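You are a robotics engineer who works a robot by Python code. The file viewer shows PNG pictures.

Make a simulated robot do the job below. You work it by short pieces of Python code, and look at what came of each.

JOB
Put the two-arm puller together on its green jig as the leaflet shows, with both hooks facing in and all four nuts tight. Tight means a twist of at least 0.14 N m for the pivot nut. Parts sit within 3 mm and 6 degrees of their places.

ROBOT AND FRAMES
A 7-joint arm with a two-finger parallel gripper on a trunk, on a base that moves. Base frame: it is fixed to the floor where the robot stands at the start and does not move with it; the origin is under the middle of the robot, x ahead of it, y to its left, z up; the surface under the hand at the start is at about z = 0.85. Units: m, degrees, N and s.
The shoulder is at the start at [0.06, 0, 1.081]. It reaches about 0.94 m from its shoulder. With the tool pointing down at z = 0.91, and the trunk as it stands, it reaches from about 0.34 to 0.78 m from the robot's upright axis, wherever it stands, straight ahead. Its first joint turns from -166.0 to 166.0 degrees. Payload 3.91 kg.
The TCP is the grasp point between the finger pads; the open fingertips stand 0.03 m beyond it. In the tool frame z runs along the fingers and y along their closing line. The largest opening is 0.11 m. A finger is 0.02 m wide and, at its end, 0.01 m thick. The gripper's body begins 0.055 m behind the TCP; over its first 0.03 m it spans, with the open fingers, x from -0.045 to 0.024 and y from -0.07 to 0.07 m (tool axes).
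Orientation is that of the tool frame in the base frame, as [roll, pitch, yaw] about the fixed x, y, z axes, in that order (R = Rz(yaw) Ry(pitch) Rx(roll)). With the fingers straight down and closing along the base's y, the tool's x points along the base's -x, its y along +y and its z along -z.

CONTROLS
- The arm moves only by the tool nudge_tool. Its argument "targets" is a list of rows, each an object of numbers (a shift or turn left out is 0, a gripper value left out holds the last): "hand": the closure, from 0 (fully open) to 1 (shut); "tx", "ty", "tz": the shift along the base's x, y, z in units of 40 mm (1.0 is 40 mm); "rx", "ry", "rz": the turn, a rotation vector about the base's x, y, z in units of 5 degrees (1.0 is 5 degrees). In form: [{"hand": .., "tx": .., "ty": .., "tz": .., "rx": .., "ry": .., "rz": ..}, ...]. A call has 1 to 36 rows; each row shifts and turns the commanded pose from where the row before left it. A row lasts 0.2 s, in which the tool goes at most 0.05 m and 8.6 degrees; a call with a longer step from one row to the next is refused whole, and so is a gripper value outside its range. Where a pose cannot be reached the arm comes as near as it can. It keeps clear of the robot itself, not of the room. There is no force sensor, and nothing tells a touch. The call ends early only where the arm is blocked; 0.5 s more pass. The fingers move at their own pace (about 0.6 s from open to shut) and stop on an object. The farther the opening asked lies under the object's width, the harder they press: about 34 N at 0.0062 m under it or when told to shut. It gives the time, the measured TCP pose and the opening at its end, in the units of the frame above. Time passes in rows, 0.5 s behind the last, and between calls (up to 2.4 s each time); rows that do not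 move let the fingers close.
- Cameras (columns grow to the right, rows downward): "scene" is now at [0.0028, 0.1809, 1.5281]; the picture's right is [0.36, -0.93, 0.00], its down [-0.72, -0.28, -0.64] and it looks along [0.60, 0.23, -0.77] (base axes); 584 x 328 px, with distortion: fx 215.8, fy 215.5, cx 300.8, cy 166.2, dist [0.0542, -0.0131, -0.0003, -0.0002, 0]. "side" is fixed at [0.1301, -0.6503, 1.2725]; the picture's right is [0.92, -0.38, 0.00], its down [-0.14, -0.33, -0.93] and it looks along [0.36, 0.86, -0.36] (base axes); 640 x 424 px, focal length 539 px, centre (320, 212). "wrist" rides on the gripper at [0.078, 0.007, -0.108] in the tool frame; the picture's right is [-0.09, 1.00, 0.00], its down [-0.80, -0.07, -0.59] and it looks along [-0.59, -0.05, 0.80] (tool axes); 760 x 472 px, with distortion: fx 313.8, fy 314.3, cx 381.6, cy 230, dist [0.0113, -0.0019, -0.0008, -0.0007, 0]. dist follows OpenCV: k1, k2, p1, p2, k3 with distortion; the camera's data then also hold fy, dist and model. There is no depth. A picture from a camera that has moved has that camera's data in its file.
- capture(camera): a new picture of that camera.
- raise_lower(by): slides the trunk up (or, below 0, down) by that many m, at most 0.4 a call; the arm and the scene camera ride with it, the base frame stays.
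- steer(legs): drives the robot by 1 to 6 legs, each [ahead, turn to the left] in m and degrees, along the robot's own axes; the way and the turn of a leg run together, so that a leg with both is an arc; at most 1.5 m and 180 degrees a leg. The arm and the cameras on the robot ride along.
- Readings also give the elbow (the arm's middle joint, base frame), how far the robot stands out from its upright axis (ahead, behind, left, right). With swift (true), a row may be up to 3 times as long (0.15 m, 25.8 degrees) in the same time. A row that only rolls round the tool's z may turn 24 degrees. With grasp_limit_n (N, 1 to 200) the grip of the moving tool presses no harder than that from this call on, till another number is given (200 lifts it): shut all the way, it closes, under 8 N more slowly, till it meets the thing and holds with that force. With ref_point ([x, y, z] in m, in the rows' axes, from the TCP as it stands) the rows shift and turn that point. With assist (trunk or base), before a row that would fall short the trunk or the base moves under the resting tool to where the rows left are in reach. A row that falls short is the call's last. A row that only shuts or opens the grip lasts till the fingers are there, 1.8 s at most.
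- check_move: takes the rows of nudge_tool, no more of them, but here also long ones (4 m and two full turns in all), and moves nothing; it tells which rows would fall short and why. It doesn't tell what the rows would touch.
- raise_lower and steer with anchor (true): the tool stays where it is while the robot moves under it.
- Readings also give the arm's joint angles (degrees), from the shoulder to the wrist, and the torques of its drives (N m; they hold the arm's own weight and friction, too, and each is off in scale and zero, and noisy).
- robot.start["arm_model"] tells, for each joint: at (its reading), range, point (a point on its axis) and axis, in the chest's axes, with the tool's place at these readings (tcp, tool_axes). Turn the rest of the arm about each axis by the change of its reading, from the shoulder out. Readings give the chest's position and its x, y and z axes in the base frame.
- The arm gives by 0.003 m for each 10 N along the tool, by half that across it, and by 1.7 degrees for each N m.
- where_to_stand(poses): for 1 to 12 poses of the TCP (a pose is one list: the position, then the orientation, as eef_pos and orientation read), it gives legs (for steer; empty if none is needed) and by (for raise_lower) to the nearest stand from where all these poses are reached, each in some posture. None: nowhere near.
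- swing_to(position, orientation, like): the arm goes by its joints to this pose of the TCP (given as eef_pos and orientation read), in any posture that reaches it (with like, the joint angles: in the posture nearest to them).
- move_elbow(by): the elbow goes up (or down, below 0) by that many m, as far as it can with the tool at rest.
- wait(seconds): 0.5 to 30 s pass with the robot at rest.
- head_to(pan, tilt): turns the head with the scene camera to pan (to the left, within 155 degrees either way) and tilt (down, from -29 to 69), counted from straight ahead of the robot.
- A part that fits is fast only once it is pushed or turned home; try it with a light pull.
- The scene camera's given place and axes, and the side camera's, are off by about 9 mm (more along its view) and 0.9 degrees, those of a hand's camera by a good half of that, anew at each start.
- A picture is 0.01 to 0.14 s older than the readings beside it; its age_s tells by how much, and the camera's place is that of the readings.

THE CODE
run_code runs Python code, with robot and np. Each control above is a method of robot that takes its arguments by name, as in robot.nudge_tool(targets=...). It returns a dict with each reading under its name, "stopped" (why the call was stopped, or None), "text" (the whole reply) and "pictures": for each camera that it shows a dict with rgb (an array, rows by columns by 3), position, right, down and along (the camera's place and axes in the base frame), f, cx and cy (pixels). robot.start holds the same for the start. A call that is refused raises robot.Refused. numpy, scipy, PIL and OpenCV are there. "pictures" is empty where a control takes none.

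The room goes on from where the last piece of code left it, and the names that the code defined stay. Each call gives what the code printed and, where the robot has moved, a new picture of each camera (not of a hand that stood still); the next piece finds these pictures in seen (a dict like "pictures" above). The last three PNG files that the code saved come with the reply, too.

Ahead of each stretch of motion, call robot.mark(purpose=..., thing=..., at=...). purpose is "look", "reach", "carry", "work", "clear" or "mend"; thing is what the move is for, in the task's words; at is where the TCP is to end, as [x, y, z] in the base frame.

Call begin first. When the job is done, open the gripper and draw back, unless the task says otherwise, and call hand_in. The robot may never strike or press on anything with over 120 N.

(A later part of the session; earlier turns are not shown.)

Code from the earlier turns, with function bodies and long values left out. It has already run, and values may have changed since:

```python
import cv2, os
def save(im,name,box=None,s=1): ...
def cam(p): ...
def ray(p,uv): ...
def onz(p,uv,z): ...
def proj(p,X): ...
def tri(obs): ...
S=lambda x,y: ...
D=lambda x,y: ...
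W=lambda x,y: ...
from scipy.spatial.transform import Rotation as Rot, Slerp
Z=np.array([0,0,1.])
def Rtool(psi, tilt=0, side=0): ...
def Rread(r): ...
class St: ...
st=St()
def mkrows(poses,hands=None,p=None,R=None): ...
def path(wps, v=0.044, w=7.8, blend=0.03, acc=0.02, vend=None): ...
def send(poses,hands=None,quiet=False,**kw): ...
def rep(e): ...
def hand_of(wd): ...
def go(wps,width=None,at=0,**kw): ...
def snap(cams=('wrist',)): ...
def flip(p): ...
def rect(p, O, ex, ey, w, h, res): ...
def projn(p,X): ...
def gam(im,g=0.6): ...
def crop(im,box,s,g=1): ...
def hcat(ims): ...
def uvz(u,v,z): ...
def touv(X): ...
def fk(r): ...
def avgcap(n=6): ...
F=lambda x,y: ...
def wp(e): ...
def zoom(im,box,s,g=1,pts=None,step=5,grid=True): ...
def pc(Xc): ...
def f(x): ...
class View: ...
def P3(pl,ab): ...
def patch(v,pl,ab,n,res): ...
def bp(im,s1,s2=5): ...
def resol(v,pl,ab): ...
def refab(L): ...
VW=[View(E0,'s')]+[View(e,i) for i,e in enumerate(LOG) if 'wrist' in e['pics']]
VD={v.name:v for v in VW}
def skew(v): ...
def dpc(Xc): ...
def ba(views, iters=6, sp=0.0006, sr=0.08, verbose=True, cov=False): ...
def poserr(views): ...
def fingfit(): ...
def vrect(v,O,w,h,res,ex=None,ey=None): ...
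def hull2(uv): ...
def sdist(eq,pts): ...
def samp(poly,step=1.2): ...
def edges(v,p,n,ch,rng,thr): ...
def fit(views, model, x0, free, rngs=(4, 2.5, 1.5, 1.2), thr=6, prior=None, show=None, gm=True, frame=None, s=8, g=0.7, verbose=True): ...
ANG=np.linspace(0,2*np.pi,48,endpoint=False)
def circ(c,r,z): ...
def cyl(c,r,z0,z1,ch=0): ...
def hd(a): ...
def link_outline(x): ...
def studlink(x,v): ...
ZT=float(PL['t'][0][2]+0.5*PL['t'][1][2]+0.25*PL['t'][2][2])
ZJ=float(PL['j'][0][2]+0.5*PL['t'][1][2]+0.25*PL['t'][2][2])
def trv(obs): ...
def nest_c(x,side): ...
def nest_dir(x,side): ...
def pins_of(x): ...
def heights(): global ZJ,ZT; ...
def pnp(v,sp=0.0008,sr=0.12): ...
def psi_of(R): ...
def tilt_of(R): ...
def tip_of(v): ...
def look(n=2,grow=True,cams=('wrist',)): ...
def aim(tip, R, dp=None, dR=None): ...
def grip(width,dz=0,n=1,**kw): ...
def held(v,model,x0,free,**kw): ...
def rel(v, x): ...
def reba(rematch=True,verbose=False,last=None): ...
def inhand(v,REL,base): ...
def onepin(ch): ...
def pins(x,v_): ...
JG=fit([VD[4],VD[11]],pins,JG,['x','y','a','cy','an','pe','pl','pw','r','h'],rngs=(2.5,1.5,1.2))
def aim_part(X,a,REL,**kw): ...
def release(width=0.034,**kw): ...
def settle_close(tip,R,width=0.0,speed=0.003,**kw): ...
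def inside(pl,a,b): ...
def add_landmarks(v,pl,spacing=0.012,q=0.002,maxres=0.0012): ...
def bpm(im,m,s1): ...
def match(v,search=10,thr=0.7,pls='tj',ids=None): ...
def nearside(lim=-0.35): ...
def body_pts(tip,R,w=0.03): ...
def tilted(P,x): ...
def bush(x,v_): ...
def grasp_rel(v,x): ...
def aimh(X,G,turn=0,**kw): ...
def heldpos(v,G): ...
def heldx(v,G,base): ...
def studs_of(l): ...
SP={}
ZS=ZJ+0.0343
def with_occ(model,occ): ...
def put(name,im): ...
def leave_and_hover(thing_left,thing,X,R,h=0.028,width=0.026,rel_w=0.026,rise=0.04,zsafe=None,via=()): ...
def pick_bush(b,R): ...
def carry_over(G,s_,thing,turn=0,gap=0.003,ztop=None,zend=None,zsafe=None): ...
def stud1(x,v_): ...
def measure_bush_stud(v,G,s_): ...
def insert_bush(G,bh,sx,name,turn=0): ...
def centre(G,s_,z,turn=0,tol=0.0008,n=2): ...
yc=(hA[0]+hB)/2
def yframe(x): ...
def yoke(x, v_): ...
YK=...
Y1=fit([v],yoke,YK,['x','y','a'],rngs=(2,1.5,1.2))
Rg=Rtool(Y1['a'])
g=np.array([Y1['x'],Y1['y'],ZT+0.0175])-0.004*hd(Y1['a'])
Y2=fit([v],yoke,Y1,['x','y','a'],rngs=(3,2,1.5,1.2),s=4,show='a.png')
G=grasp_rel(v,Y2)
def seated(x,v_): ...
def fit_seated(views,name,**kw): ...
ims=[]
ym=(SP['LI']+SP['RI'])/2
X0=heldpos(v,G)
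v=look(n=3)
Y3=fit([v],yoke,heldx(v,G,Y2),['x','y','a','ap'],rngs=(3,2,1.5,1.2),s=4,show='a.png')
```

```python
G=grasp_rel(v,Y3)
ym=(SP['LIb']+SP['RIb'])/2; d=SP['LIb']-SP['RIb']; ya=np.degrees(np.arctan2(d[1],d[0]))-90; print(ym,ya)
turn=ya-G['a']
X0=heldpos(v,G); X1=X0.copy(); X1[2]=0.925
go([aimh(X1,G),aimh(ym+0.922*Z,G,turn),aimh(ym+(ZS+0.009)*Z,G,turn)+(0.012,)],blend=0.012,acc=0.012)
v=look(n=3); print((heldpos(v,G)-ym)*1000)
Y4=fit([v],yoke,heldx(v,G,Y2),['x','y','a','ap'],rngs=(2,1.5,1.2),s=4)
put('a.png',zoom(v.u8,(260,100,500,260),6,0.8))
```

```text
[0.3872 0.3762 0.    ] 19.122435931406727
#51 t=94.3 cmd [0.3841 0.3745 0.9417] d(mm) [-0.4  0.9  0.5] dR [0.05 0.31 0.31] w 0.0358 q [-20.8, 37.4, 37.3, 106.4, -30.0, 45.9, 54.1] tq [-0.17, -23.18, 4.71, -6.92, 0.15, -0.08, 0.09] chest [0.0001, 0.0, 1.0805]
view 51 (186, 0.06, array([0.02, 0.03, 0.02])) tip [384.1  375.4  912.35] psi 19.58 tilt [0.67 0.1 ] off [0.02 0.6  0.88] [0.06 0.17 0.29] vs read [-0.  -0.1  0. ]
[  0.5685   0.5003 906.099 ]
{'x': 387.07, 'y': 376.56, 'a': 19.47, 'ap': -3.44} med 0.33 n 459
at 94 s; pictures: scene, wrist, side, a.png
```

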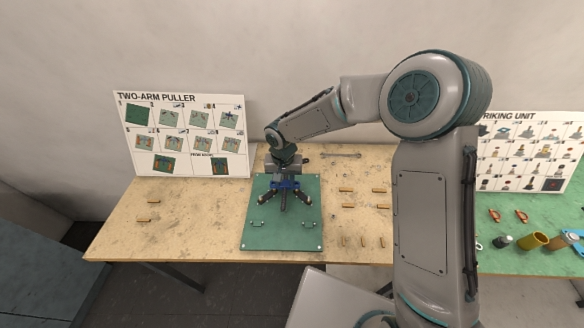

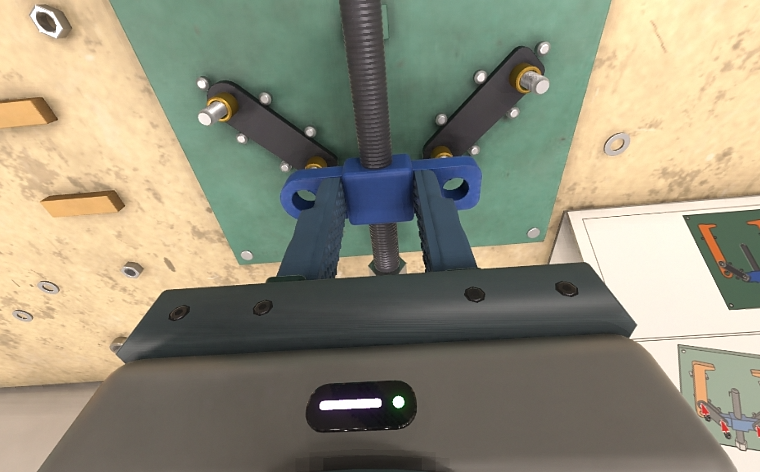

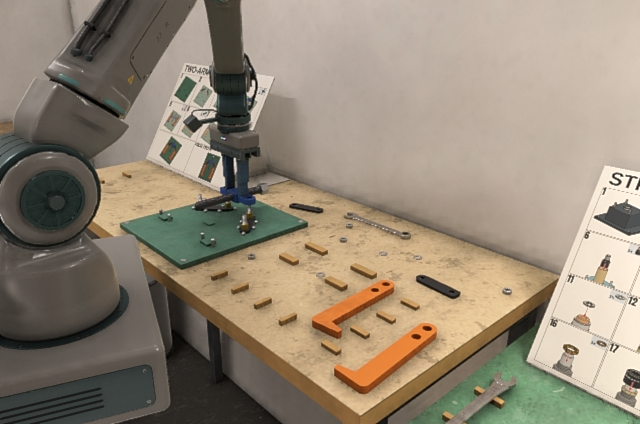

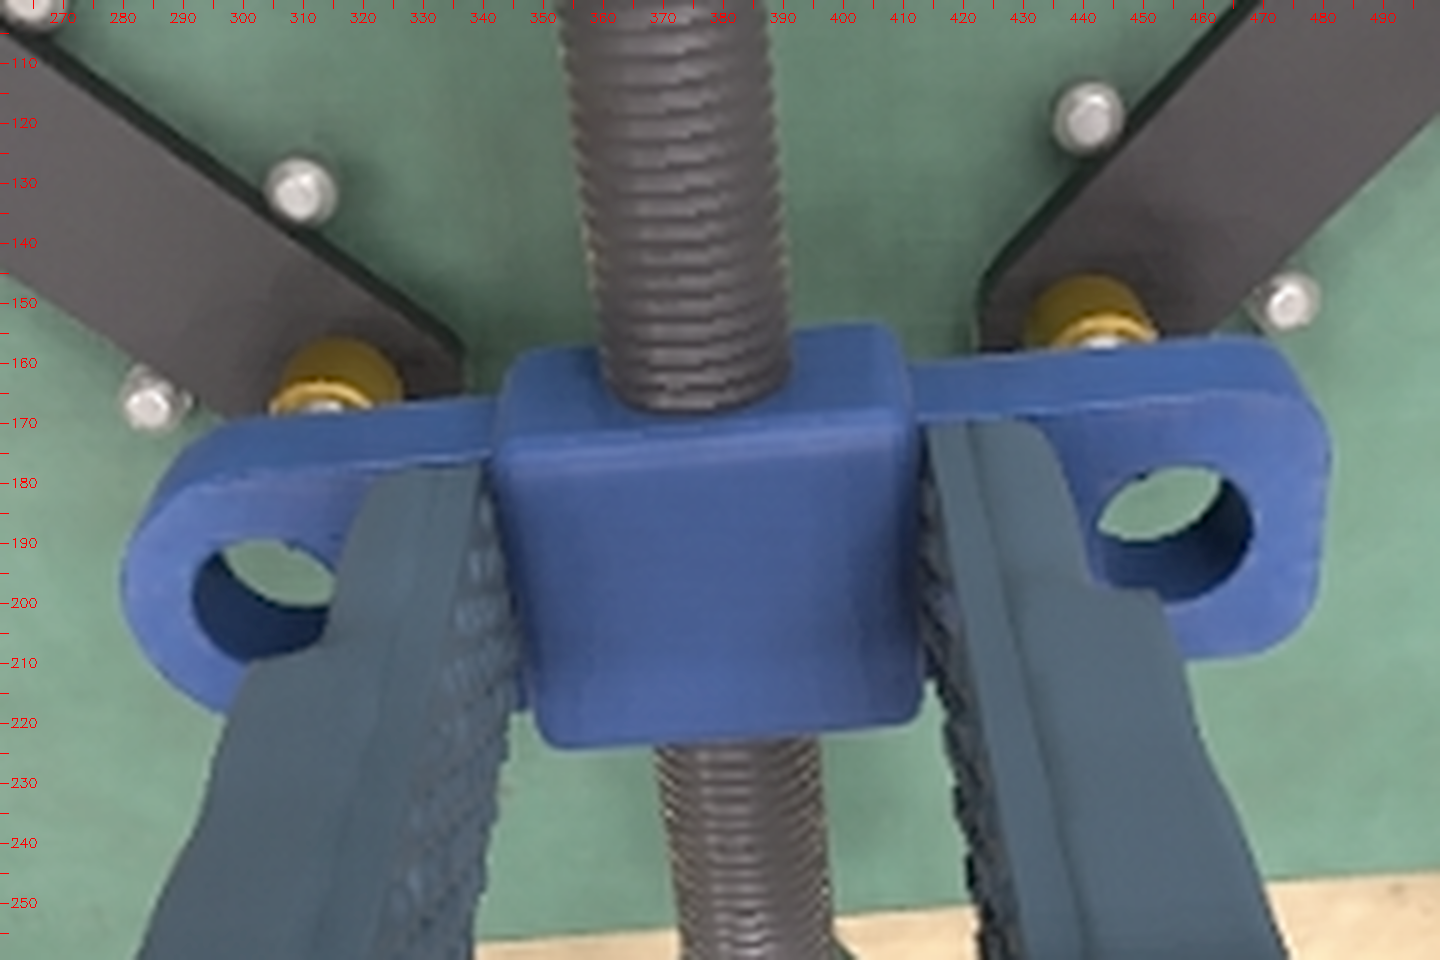

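```python
def pshift(va,vb,box,s=4):
    x0,y0,x1,y1=box
    f=lambda w_:cv2.GaussianBlur(w_.g,(0,0),0.8)-cv2.GaussianBlur(w_.g,(0,0),3)
    T=f(va)[y0:y1,x0:x1]; I=f(vb)[y0-s:y1+s,x0-s:x1+s]
    C=cv2.matchTemplate(I,T,cv2.TM_CCOEFF_NORMED); y,x=np.unravel_index(C.argmax(),C.shape)
    if min(x,y)==0 or max(x,y)==2*s: return (x-s,y-s),'edge'
    dx=0.5*(C[y,x-1]-C[y,x+1])/(C[y,x-1]-2*C[y,x]+C[y,x+1]); dy=0.5*(C[y-1,x]-C[y+1,x])/(C[y-1,x]-2*C[y,x]+C[y+1,x])
    return (round(float(x-s+dx),2),round(float(y-s+dy),2)),round(float(C[y,x]),2)
for box in ((350,20,378,50),(358,80,384,110),(350,160,405,180),(374,226,392,255)):
    print(box,pshift(VD[50],v,box,3),pshift(VD[49],VD[50],box,3))
put('a.png',hcat([zoom(VD[50].u8,(325,0,425,280),4,0.8),zoom(v.u8,(325,0,425,280),4,0.8),Y4['_im']]))
```

```text
(350, 20, 378, 50) ((np.int64(3), np.int64(0)), 'edge') ((-0.01, 0.01), 1.0)
(358, 80, 384, 110) ((0.72, -0.08), 0.74) ((-0.04, 0.0), 1.0)
(350, 160, 405, 180) ((-0.78, -0.16), 0.85) ((-0.06, 0.0), 0.98)
(374, 226, 392, 255) ((-2.4, 0.14), 0.25) ((0.12, -0.05), 0.83)
at 94 s; pictures: a.png
```

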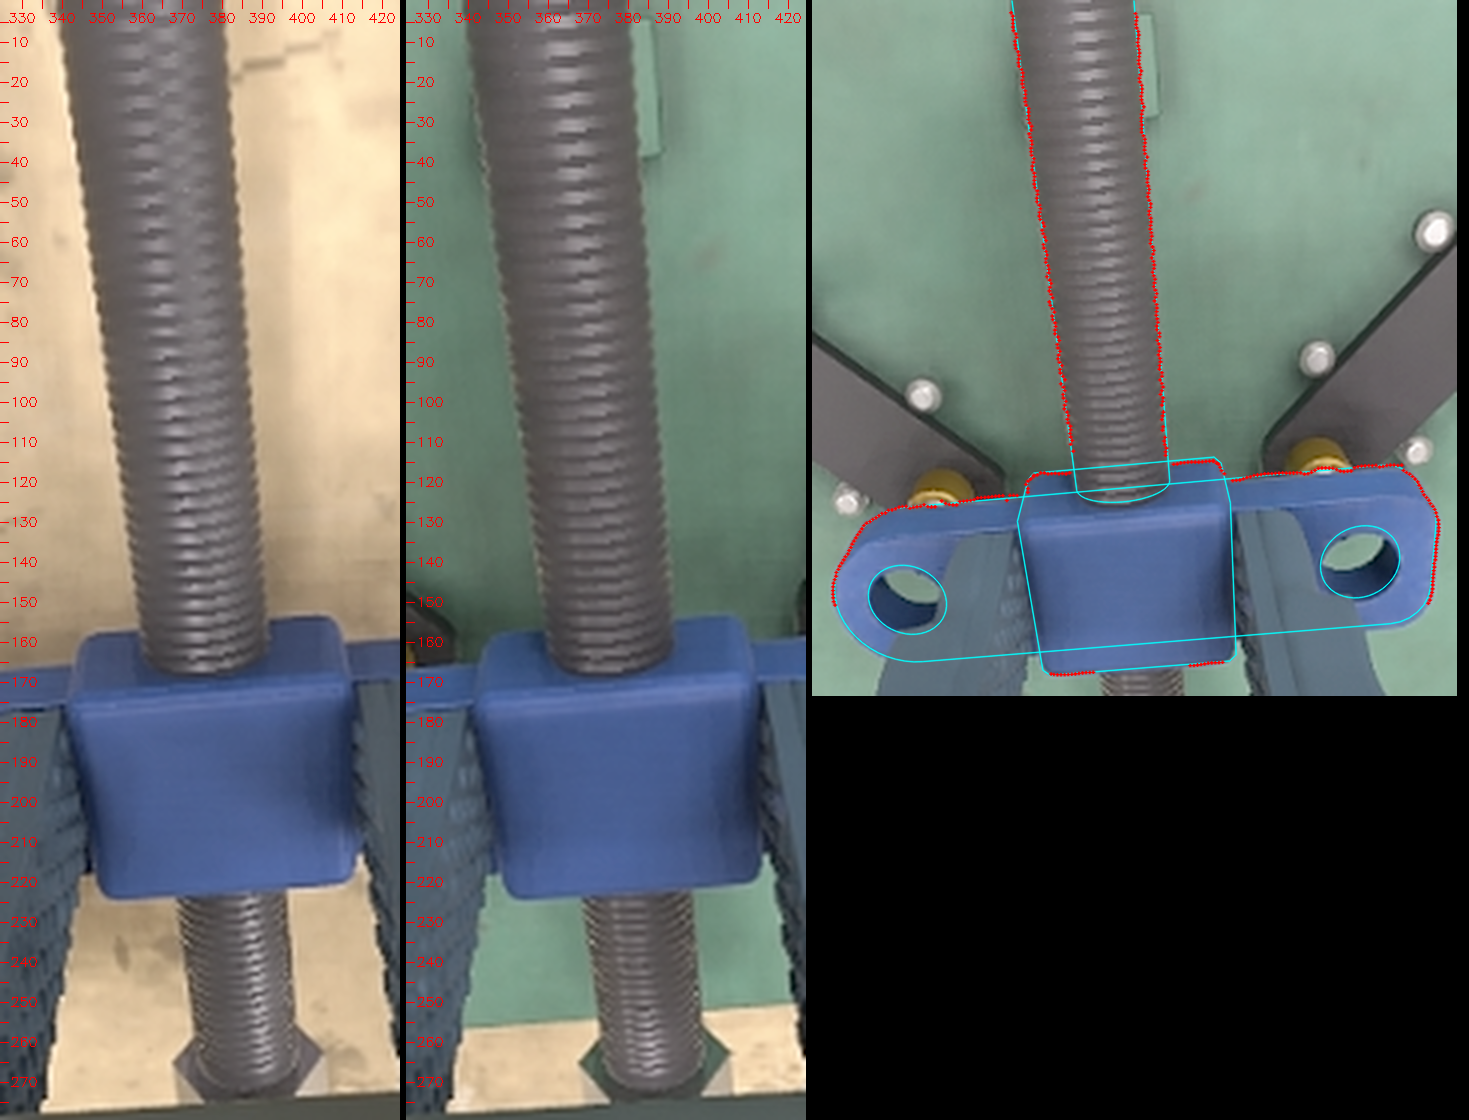

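```python
def fit_bush_base(v,name):
    s_=SP[name+'b']
    def m(x,v_): 
        q=seated(dict(x=x['x'],y=x['y'],xb=x['x'],yb=x['y']),v_)[1]
        return [(o[0],None) for o in OCC(v_)]+[(q[0],'brass',nearside(0.0))]
    return fit([v],m,dict(x=s_[0],y=s_[1]),['x','y'],rngs=(2,1.5,1.2),s=8)
Yh=heldx(v,G,Y2); OCC=lambda v_:yoke(Yh,v_)[3:]
for nm in('LI','RI'): fit_bush_base(v,nm); print(SP[nm+'b']*1000)
zc=ZJ+0.018+0.006+0.0018
go([aimh(ym+zc*Z,G,turn)+(0.006,)]); v=look(n=2,grow=False); h=heldx(v,G,{}); print((heldpos(v,G)-ym-zc*Z)*1000,h['a']-ya)
```

```text
{'x': 373.71, 'y': 413.76} med 0.14 n 24
[374.2909 413.5542   0.    ]
{'x': 399.81, 'y': 339.25} med 0.17 n 23
[400.1865 338.8671   0.    ]
#52 t=95.5 cmd [0.3835 0.3742 0.9236] d(mm) [ 0.1  0.7 -0. ] dR [-0.27  0.1   0.17] w 0.0358 q [-22.4, 38.9, 35.4, 107.0, -31.5, 44.0, 55.8] tq [-0.53, -23.08, 4.37, -6.67, 0.14, 0.03, 0.06] chest [0.0, 0.0002, 1.0805]
view 52 (157, 0.07, array([0.02, 0.03, 0.02])) tip [382.69 374.43 893.33] psi 19.30 tilt [ 0.13 -0.05] off [-0.82  0.2  -0.1 ] [-0.17  0.14  0.17] vs read [-0.7  0.  -0.3]
[-0.8183 -0.5466 -0.9866] -0.11433656798915592
at 95 s; pictures: scene, wrist, side
```

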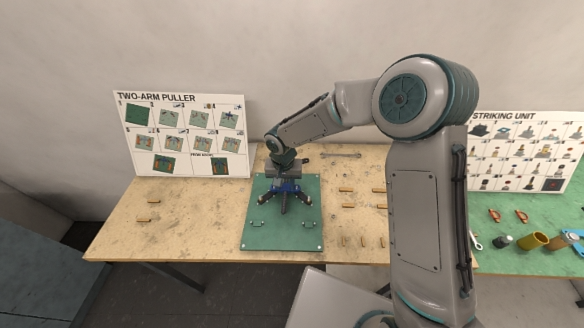

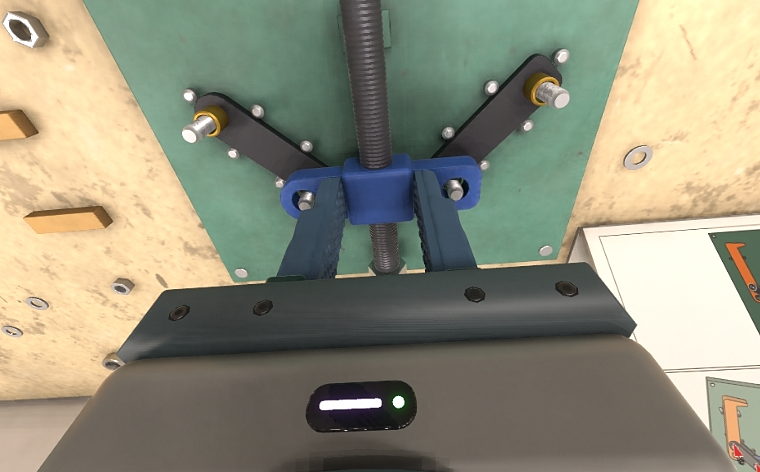

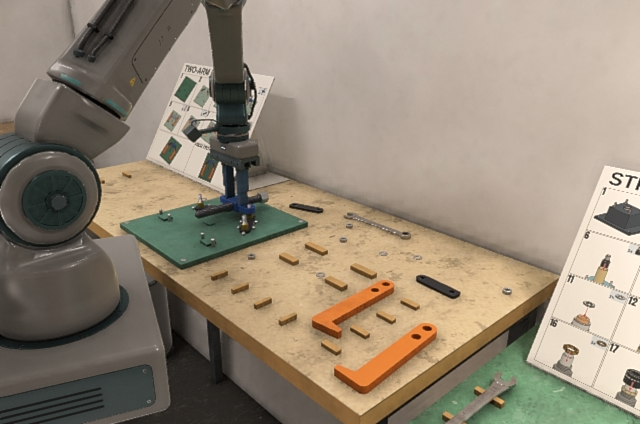

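```python
def smooth_offset(wlast=0.55):
    v=st.v; near=[w_ for w_ in VW[-6:-1] if np.linalg.norm(w_.p-v.p)<0.07 and (w_.R*v.R.inv()).magnitude()<0.3 and not getattr(w_,'contact',False)]
    base=np.mean([w_.p-w_.e['p'] for w_ in near]+[np.array([-0.0002,0.0002,0])],0)
    st.dp=wlast*(v.p-v.e['p'])+(1-wlast)*base
smooth_offset(); print(st.dp)
ym=np.array([0.3870,0.37635,0])
go([aimh(ym+(zc-0.0008)*Z,G,turn)+(0.0015,),aimh(ym+(ZJ+0.024-0.004)*Z,G,turn)+(0.002,)]); v=look(n=2,grow=False); print((heldpos(v,G)-ym-(ZJ+0.020)*Z)*1000)
print(pshift(VD[52],v,(350,160,405,180),3),pshift(VD[52],v,(358,80,384,110),3))
put('a.png',zoom(v.u8,(260,100,500,260),6,0.8))
```

```text
[-0.0005  0.0003  0.0001]
#53 t=96.7 cmd [0.3838 0.3746 0.9186] d(mm) [-0.7  0.3 -1.3] dR [-0.49  0.07  0.06] w 0.0358 q [-22.8, 39.6, 34.9, 106.9, -31.9, 43.5, 56.0] tq [-0.37, -23.9, 4.48, -6.3, 0.14, -0.02, 0.09] chest [0.0001, 0.0001, 1.0805]
view 53 (147, 0.08, array([0.02, 0.03, 0.02])) tip [383.65 375.22 888.05] psi 19.29 tilt [ 0.16 -0.06] off [-0.14  0.53 -0.32] [-0.37  0.1   0.05] vs read [0.2 0.5 0.3]
[ 0.3791  0.108  -0.4642]
((-0.01, 0.02), 1.0) ((0.01, -0.0), 1.0)
at 97 s; pictures: scene, wrist, side, a.png
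```

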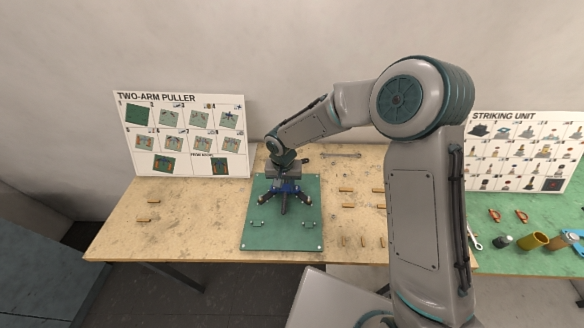

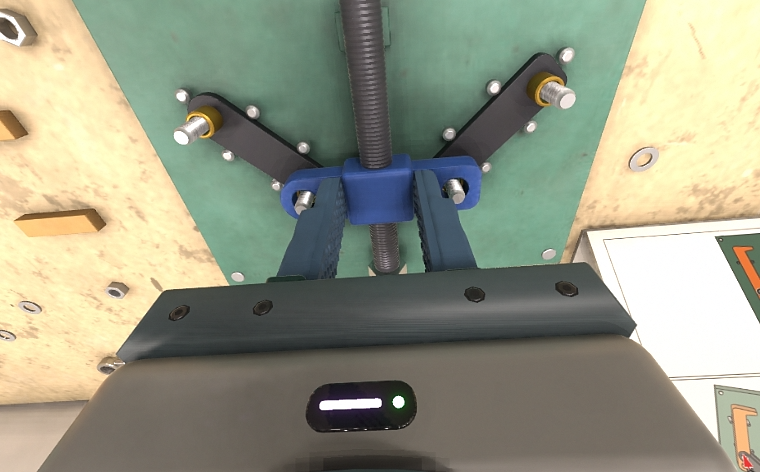

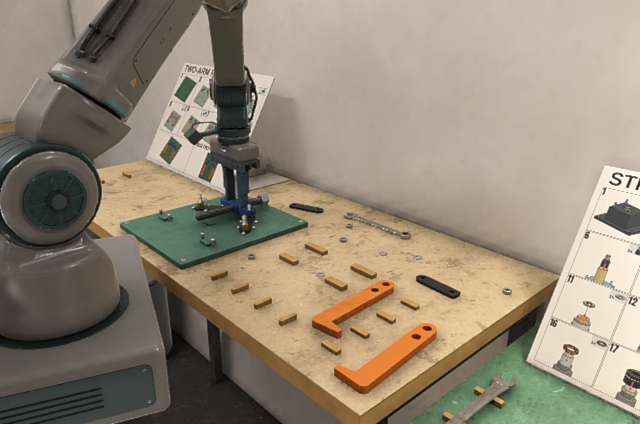

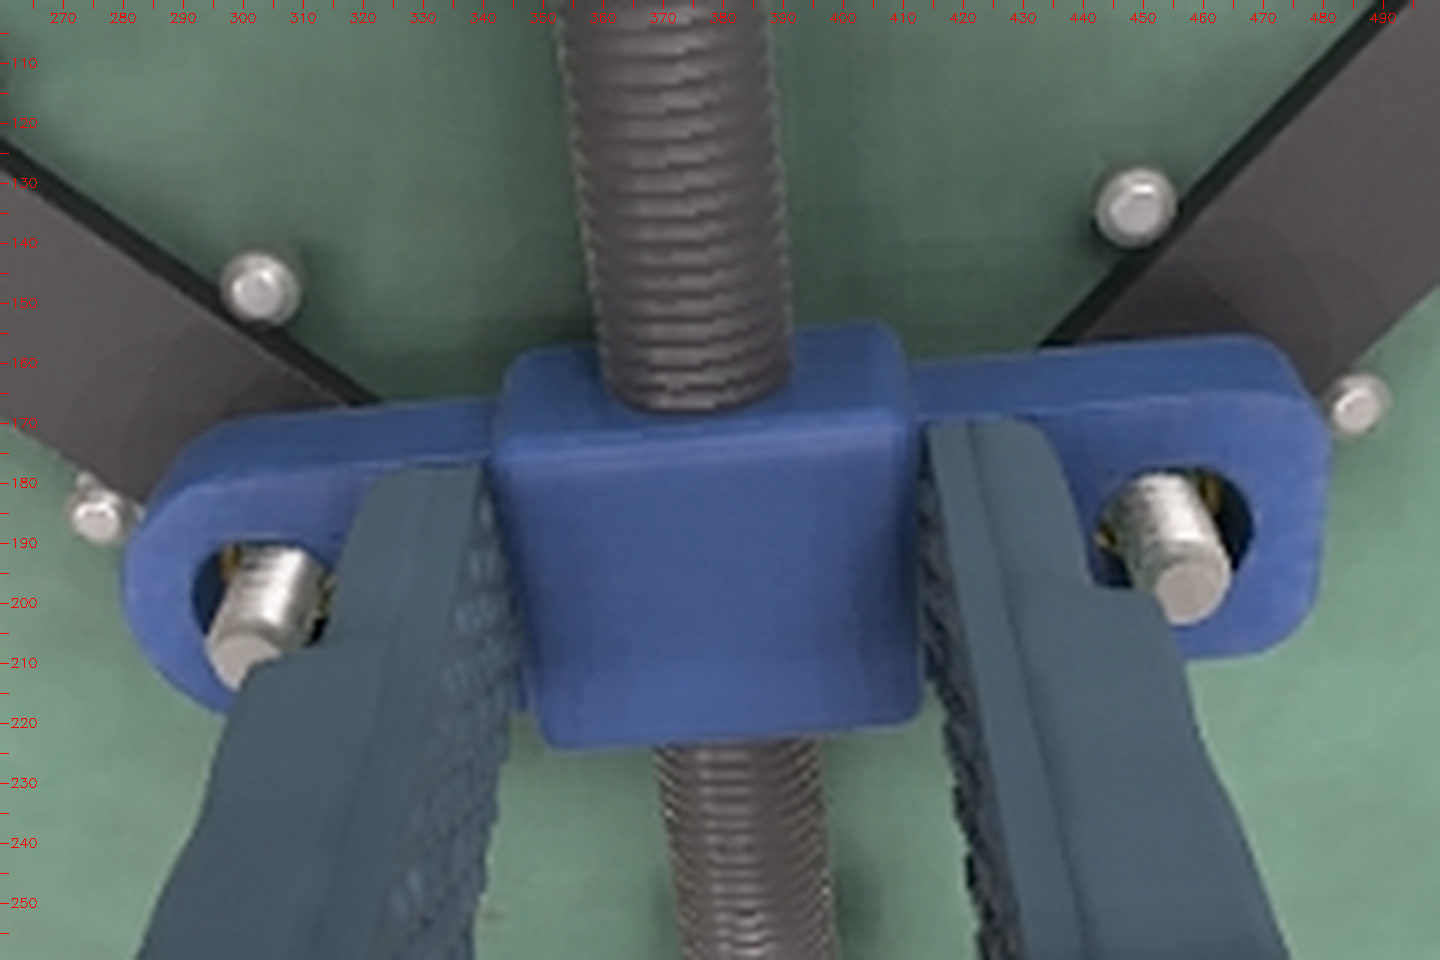

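```python
smooth_offset()
go([aimh(ym+(ZJ+0.012-0.0007)*Z,G,turn)+(0.004,)]); v=look(n=2,grow=False); v.contact=True; print((heldpos(v,G)-ym-(ZJ+0.012)*Z)*1000)
if heldpos(v,G)[2]<ZJ+0.0132:
    robot.mark(purpose="clear",thing="yoke on the jig",at=list(st.p+0.045*Z))
    release(0.044); v=look(n=4,grow=False)
    Y5=fit([v],yoke,dict(heldx(v,G,Y2),z=ZJ+0.012),['x','y','a'],rngs=(2,1.5,1.2),s=4)
    ims=[]
    for nm in('LO','RO'):
        q=fit_seated([v],nm); ims.append(q['_im']); SP[nm+'b']=np.array([q['xb'],q['yb'],0]); SP[nm]=np.array([q['x'],q['y'],0])
    put('b.png',hcat(ims))
put('a.png',vrect(VD['s'],uvz(0.40,-0.245,ZT+0.012),0.24,0.28,0.00025))
```

```text
#54 t=97.5 cmd [0.3835 0.3745 0.9101] d(mm) [0.6 0.4 1.2] dR [-0.22  0.2  -0.06] w 0.0358 q [-22.9, 40.2, 34.5, 107.2, -32.3, 42.3, 56.2] tq [-0.55, -23.86, 4.41, -6.59, 0.11, -0.21, 0.08] chest [0.0002, 0.0001, 1.0805]
view 54 (131, 0.07, array([0.01, 0.03, 0.02])) tip [383.18 374.79 880.57] psi 19.29 tilt [0.5  0.12] off [-0.25  0.07  0.7 ] [-0.22  0.25 -0.07] vs read [-0.4  0.2  0. ]
[-0.1116 -0.2856  0.0505]
#55 t=98.2 cmd [0.3835 0.3745 0.9101] d(mm) [ 0.4 -1.4  0.3] dR [ 0.01 -0.15 -0.06] w 0.0439 q [-22.9, 40.0, 34.4, 107.6, -32.4, 41.8, 56.4] tq [-0.16, -21.34, 3.87, -5.23, 0.17, -0.02, 0.08] chest [0.0001, -0.0002, 1.0806]
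view 55 (127, 0.06, array([0.01, 0.03, 0.02])) tip [383.29 374.24 880.71] psi 19.30 tilt [ 0.69 -0.17] off [-0.29 -0.58  0.84] [-0.03 -0.05 -0.05] vs read [-0.1  0.1  0.6]
{'x': 386.62, 'y': 376.21, 'a': 19.02} med 0.48 n 316
{'x': 320.08, 'y': 439.59, 'xb': 320.37, 'yb': 439.79} med 0.21 n 155
{'x': 374.89, 'y': 284.36, 'xb': 375.14, 'yb': 284.41} med 0.19 n 137
at 98 s; pictures: scene, wrist, side, b.png, a.png
```

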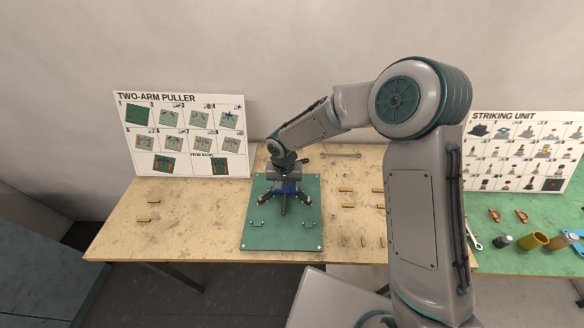

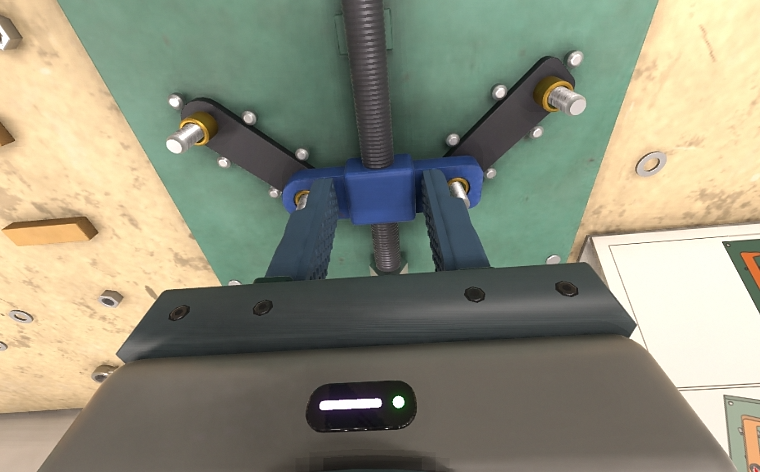

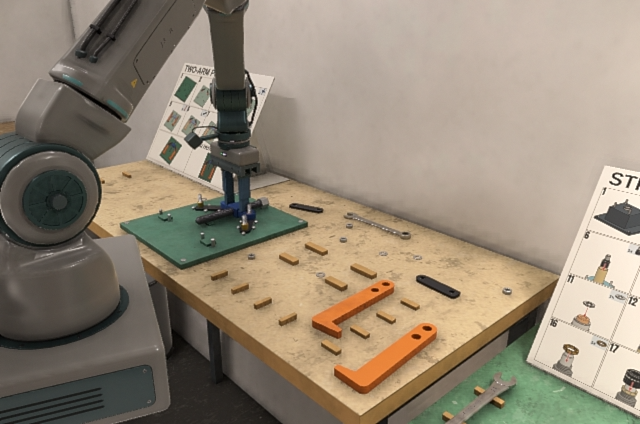

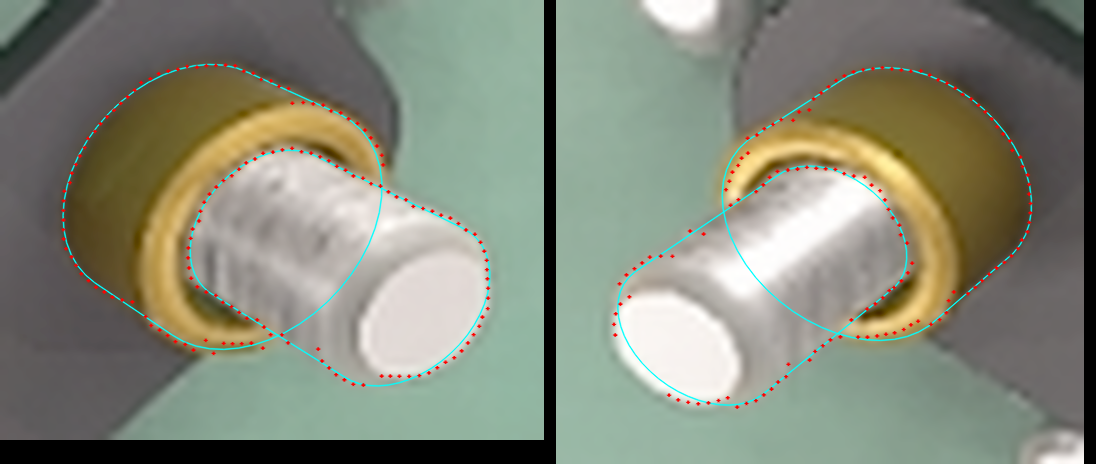

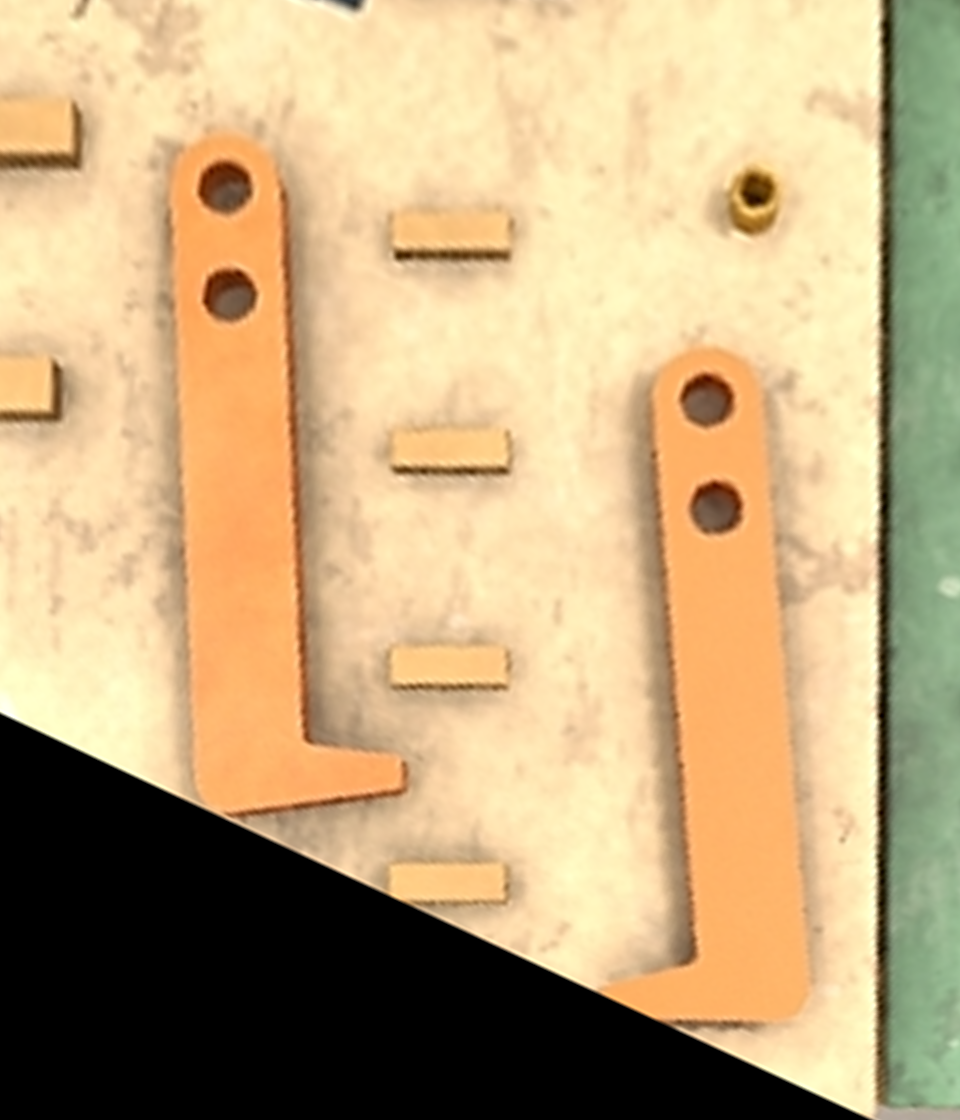

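```python
def arm(x,v_):
    # origin: inner hole; local x toward the round end; hook on side x['side'] (+1 left)
    c=np.array([x['x'],x['y'],0]); ex,ey=hd(x['a']),hd(x['a']+90)*x['side']; z=x['z']; h=x['w']/2
    T=lambda q,zz: c+q[:,:1]*ex+q[:,1:]*ey+zz*Z
    t=np.linspace(-np.pi/2,np.pi/2,25); t2=np.linspace(0,np.pi/2,7); rc=x['rc']
    sh=np.vstack([np.c_[x['d']+h*np.cos(t),h*np.sin(t)],np.c_[-x['L']+rc-rc*np.sin(t2),-h+rc-rc*np.cos(t2)],[[-x['L']+x['s0'],h]]])
    hk=np.array([[-x['Li'],h],[-x['L']+x['s0'],h],[-x['L']+x['s1'],h+x['hl']],[-x['Li']-x['s2'],h+x['hl']]])
    SH=np.vstack([T(sh,z),T(sh,z+x['t'])]); HK=np.vstack([T(hk,z),T(hk,z+x['t'])])
    out=[(circ(c+k*x['d']*ex,x['rh'],z+x['t']),'any',None,'thru') for k in(0,1)]
    return out+[(HK,'orange',lambda v2,p,n:sdist(hull2(v2.proj(SH))[1],p)>2),(SH,'orange')]
AR=dict(z=ZT,t=0.012,w=0.0275,d=0.027,L=0.13,Li=0.112,rc=0.006,s0=0.002,s1=0.005,s2=0.004,hl=0.025,rh=0.0068)
hA=uvz(0.4665,-0.1825,0); hB=uvz(0.4135,-0.304,0)
aA=dict(AR,x=hA[0],y=hA[1],a=22.4,side=-1); aB=dict(AR,x=hB[0],y=hB[1],a=24.6,side=1)
Rg=Rtool(22.4); g=hA-0.055*hd(22.4)+ZT*Z
t0_=tip_of(v)
robot.mark(purpose="reach",thing="arm with the hook to the right",at=list(g+0.032*Z))
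go([aim(t0_+0.05*Z,v.R),aim(g+0.075*Z,Rg),aim(g+0.055*Z,Rg)+(0.025,)],blend=0.02,width=0.042,at=1.2)
v=look(n=3)
aA=fit([v,VD['s'],VD[39],VD[33]],arm,aA,['x','y','a','t','w','d','L','Li','rc','s0','s1','s2','hl','rh'],rngs=(4,2.5,1.5,1.2),s=4,show='a.png')
```

```text
#56 t=101.3 cmd [ 0.4502 -0.0341  0.9346] d(mm) [-0.8  0.9  0.1] dR [ 0.01 -0.14 -0.05] w 0.0417 q [36.8, 26.6, 37.2, 126.9, -28.2, 34.6, -1.3] tq [-0.33, -16.42, 2.23, -4.74, 0.06, -0.12, 0.11] chest [-0.0001, -0.0004, 1.0808]
view 56 (89, 0.06, array([0.06, 0.05, 0.07])) tip [449.62 -34.01 903.84] psi 22.40 tilt [ 0.18 -0.04] off [-0.58 -0.04 -0.55] [ 0.15 -0.09 -0.06] vs read [ 0.2 -0.3 -0.1]
{'x': 500.47, 'y': -13.69, 'a': 22.15, 't': 11.98, 'w': 28.08, 'd': 26.91, 'L': 129.41, 'Li': 112.16, 'rc': 8.98, 's0': 1.8, 's1': 4.42, 's2': 4.53, 'hl': 24.2, 'rh': 6.8} med 0.24 n 1501
at 101 s; pictures: scene, wrist, side, a.png
```

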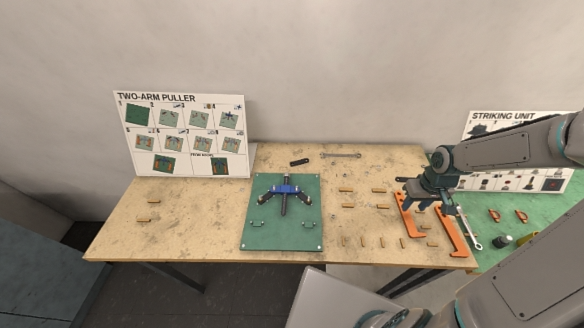

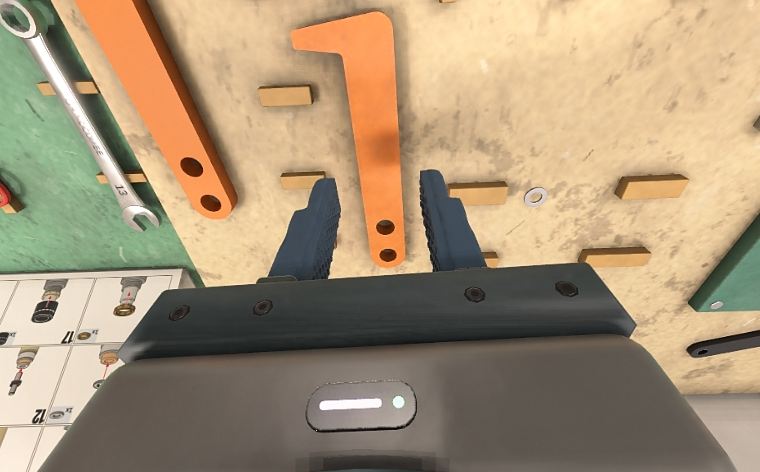

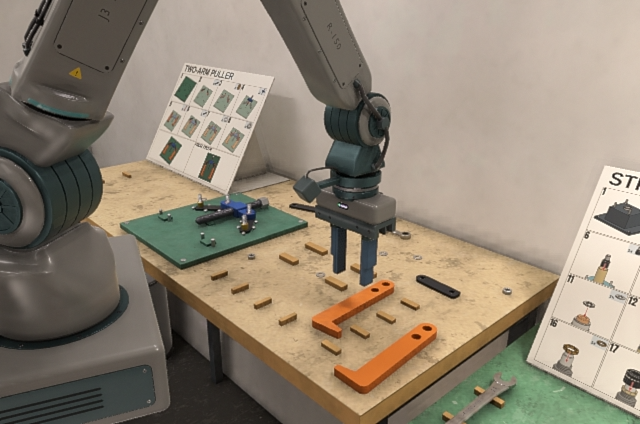

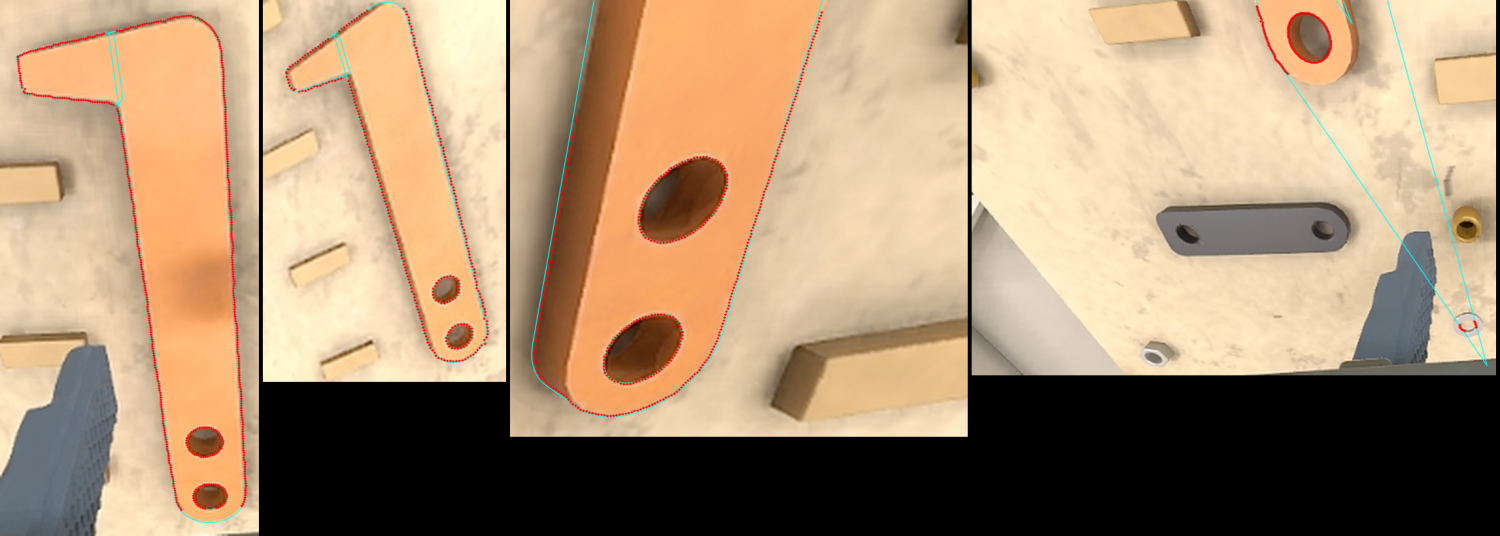

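```python
AR={k:aA[k] for k in AR}; AR['t']=0.012
def pick_arm(a_):
    v=st.v; a_=fit([v],arm,dict(a_,**AR),['x','y','a'],rngs=(3,2,1.5,1.2),s=4)
    Rg=Rtool(a_['a']); g=np.array([a_['x'],a_['y'],ZT+0.0028])-0.055*hd(a_['a'])
    settle_close(g,Rg,speed=0.016,grasp_limit_n=200)
    v=look(n=3); a2=fit([v],arm,a_,['x','y','a'],rngs=(3,2,1.5,1.2),s=4); G=grasp_rel(v,a2); G['im']=a2['_im']; print(G['d']*1000,G['a']-psi_of(v.R))
    return v,G,a2
v,G,aA2=pick_arm(aA)
put('a.png',G['im'])
```

```text
{'x': 500.44, 'y': -13.71, 'a': 22.18} med 0.17 n 598
#57 t=103.1 cmd [ 0.4501 -0.0344  0.8838] d(mm) [-0.5 -2.   0.2] dR [0.16 0.13 0.16] w 0.0267 q [30.7, 32.7, 29.9, 127.5, -34.9, 28.1, 4.4] tq [-1.02, -17.41, 2.45, -4.14, 0.16, 0.04, 0.16] chest [0.0, -0.0003, 1.0808]
view 57 (96, 0.05, array([0.02, 0.03, 0.04])) tip [449.51 -35.25 853.65] psi 22.39 tilt [0.02 0.14] off [-0.52 -0.82  0.06] [0.17 0.05 0.14] vs read [0.5 0.4 0.2]
{'x': 500.97, 'y': -14.33, 'a': 22.2} med 0.25 n 384
[-55.5615  -0.2628   3.2992] -0.18437735212997808
at 103 s; pictures: scene, wrist, side, a.png
```

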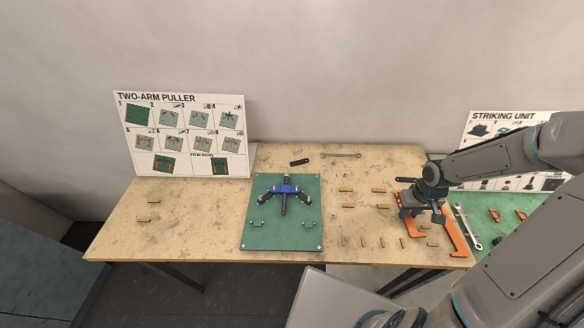

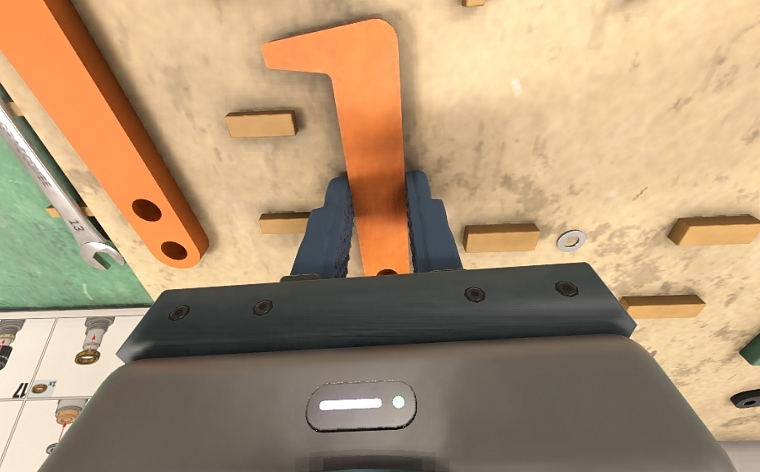

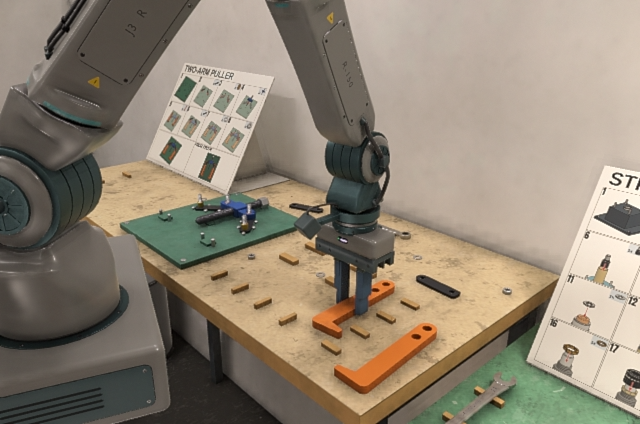

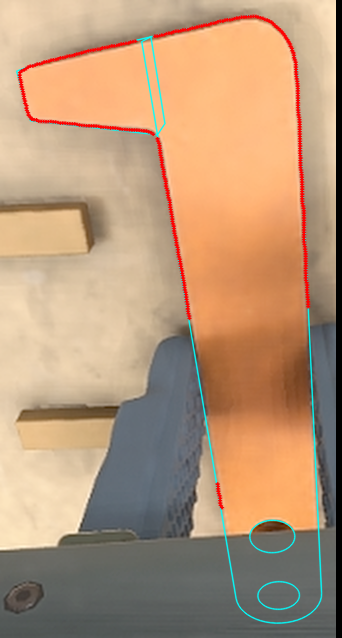

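```python
def carry_arm(G,name,thing):
    v=st.v; s_=SP[name+'b']; turn=JG['a']-G['a']; zc=ZJ+0.018+0.002
    robot.mark(purpose="carry",thing=thing,at=list(aimh(s_+(ZJ+0.006)*Z,G,turn)[0]))
    X1=heldpos(v,G); X1[2]=0.92
    go([aimh(X1,G),aimh(s_+0.917*Z,G,turn),aimh(s_+(ZS+0.002)*Z,G,turn)+(0.012,),aimh(s_+zc*Z,G,turn)+(0.005,)],blend=0.012,acc=0.012)
    v2=look(n=3,cams=('wrist','side')); h=heldx(v2,G,{}); print((heldpos(v2,G)-s_-zc*Z)*1000,h['a']-JG['a'])
    return v2,turn
v0=v
v,turn=carry_arm(G,'LO',"arm, by its inner hole onto the left outer bush")
a3=fit([v],arm,heldx(v,G,aA2),['x','y','a'],rngs=(2,1.5,1.2),s=4); print(heldpos(v,G))
put('a.png',hcat([zoom(v0.u8,(355,250,420,285),10),zoom(v.u8,(355,250,420,285),10)]))
put('b.png',zoom(v.e['pics']['side']['rgb'],(140,170,280,240),10))
```

```text
#58 t=107.6 cmd [0.2686 0.4221 0.9158] d(mm) [-0.6  0.9 -0. ] dR [-0.05  0.16  0.29] w 0.0268 q [-35.8, 37.7, 35.8, 111.8, -32.6, 41.2, 71.4] tq [-0.19, -22.43, 4.24, -5.85, 0.12, -0.12, 0.08] chest [0.0, 0.0001, 1.081]
view 58 (162, 0.08, array([0.01, 0.02, 0.02])) tip [267.59 422.16 885.2 ] psi 20.00 tilt [-0.22  0.22] off [-0.89  0.22 -0.41] [-0.08  0.14  0.38] vs read [ 0.1  0.  -0.5]
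[-0.4931  1.1141 -0.6354] 0.23995191692152673
{'x': 319.82, 'y': 440.97, 'a': 19.88} med 0.19 n 385
[0.3199 0.4409 0.8816]
at 108 s; pictures: scene, wrist, side, a.png, b.png
```

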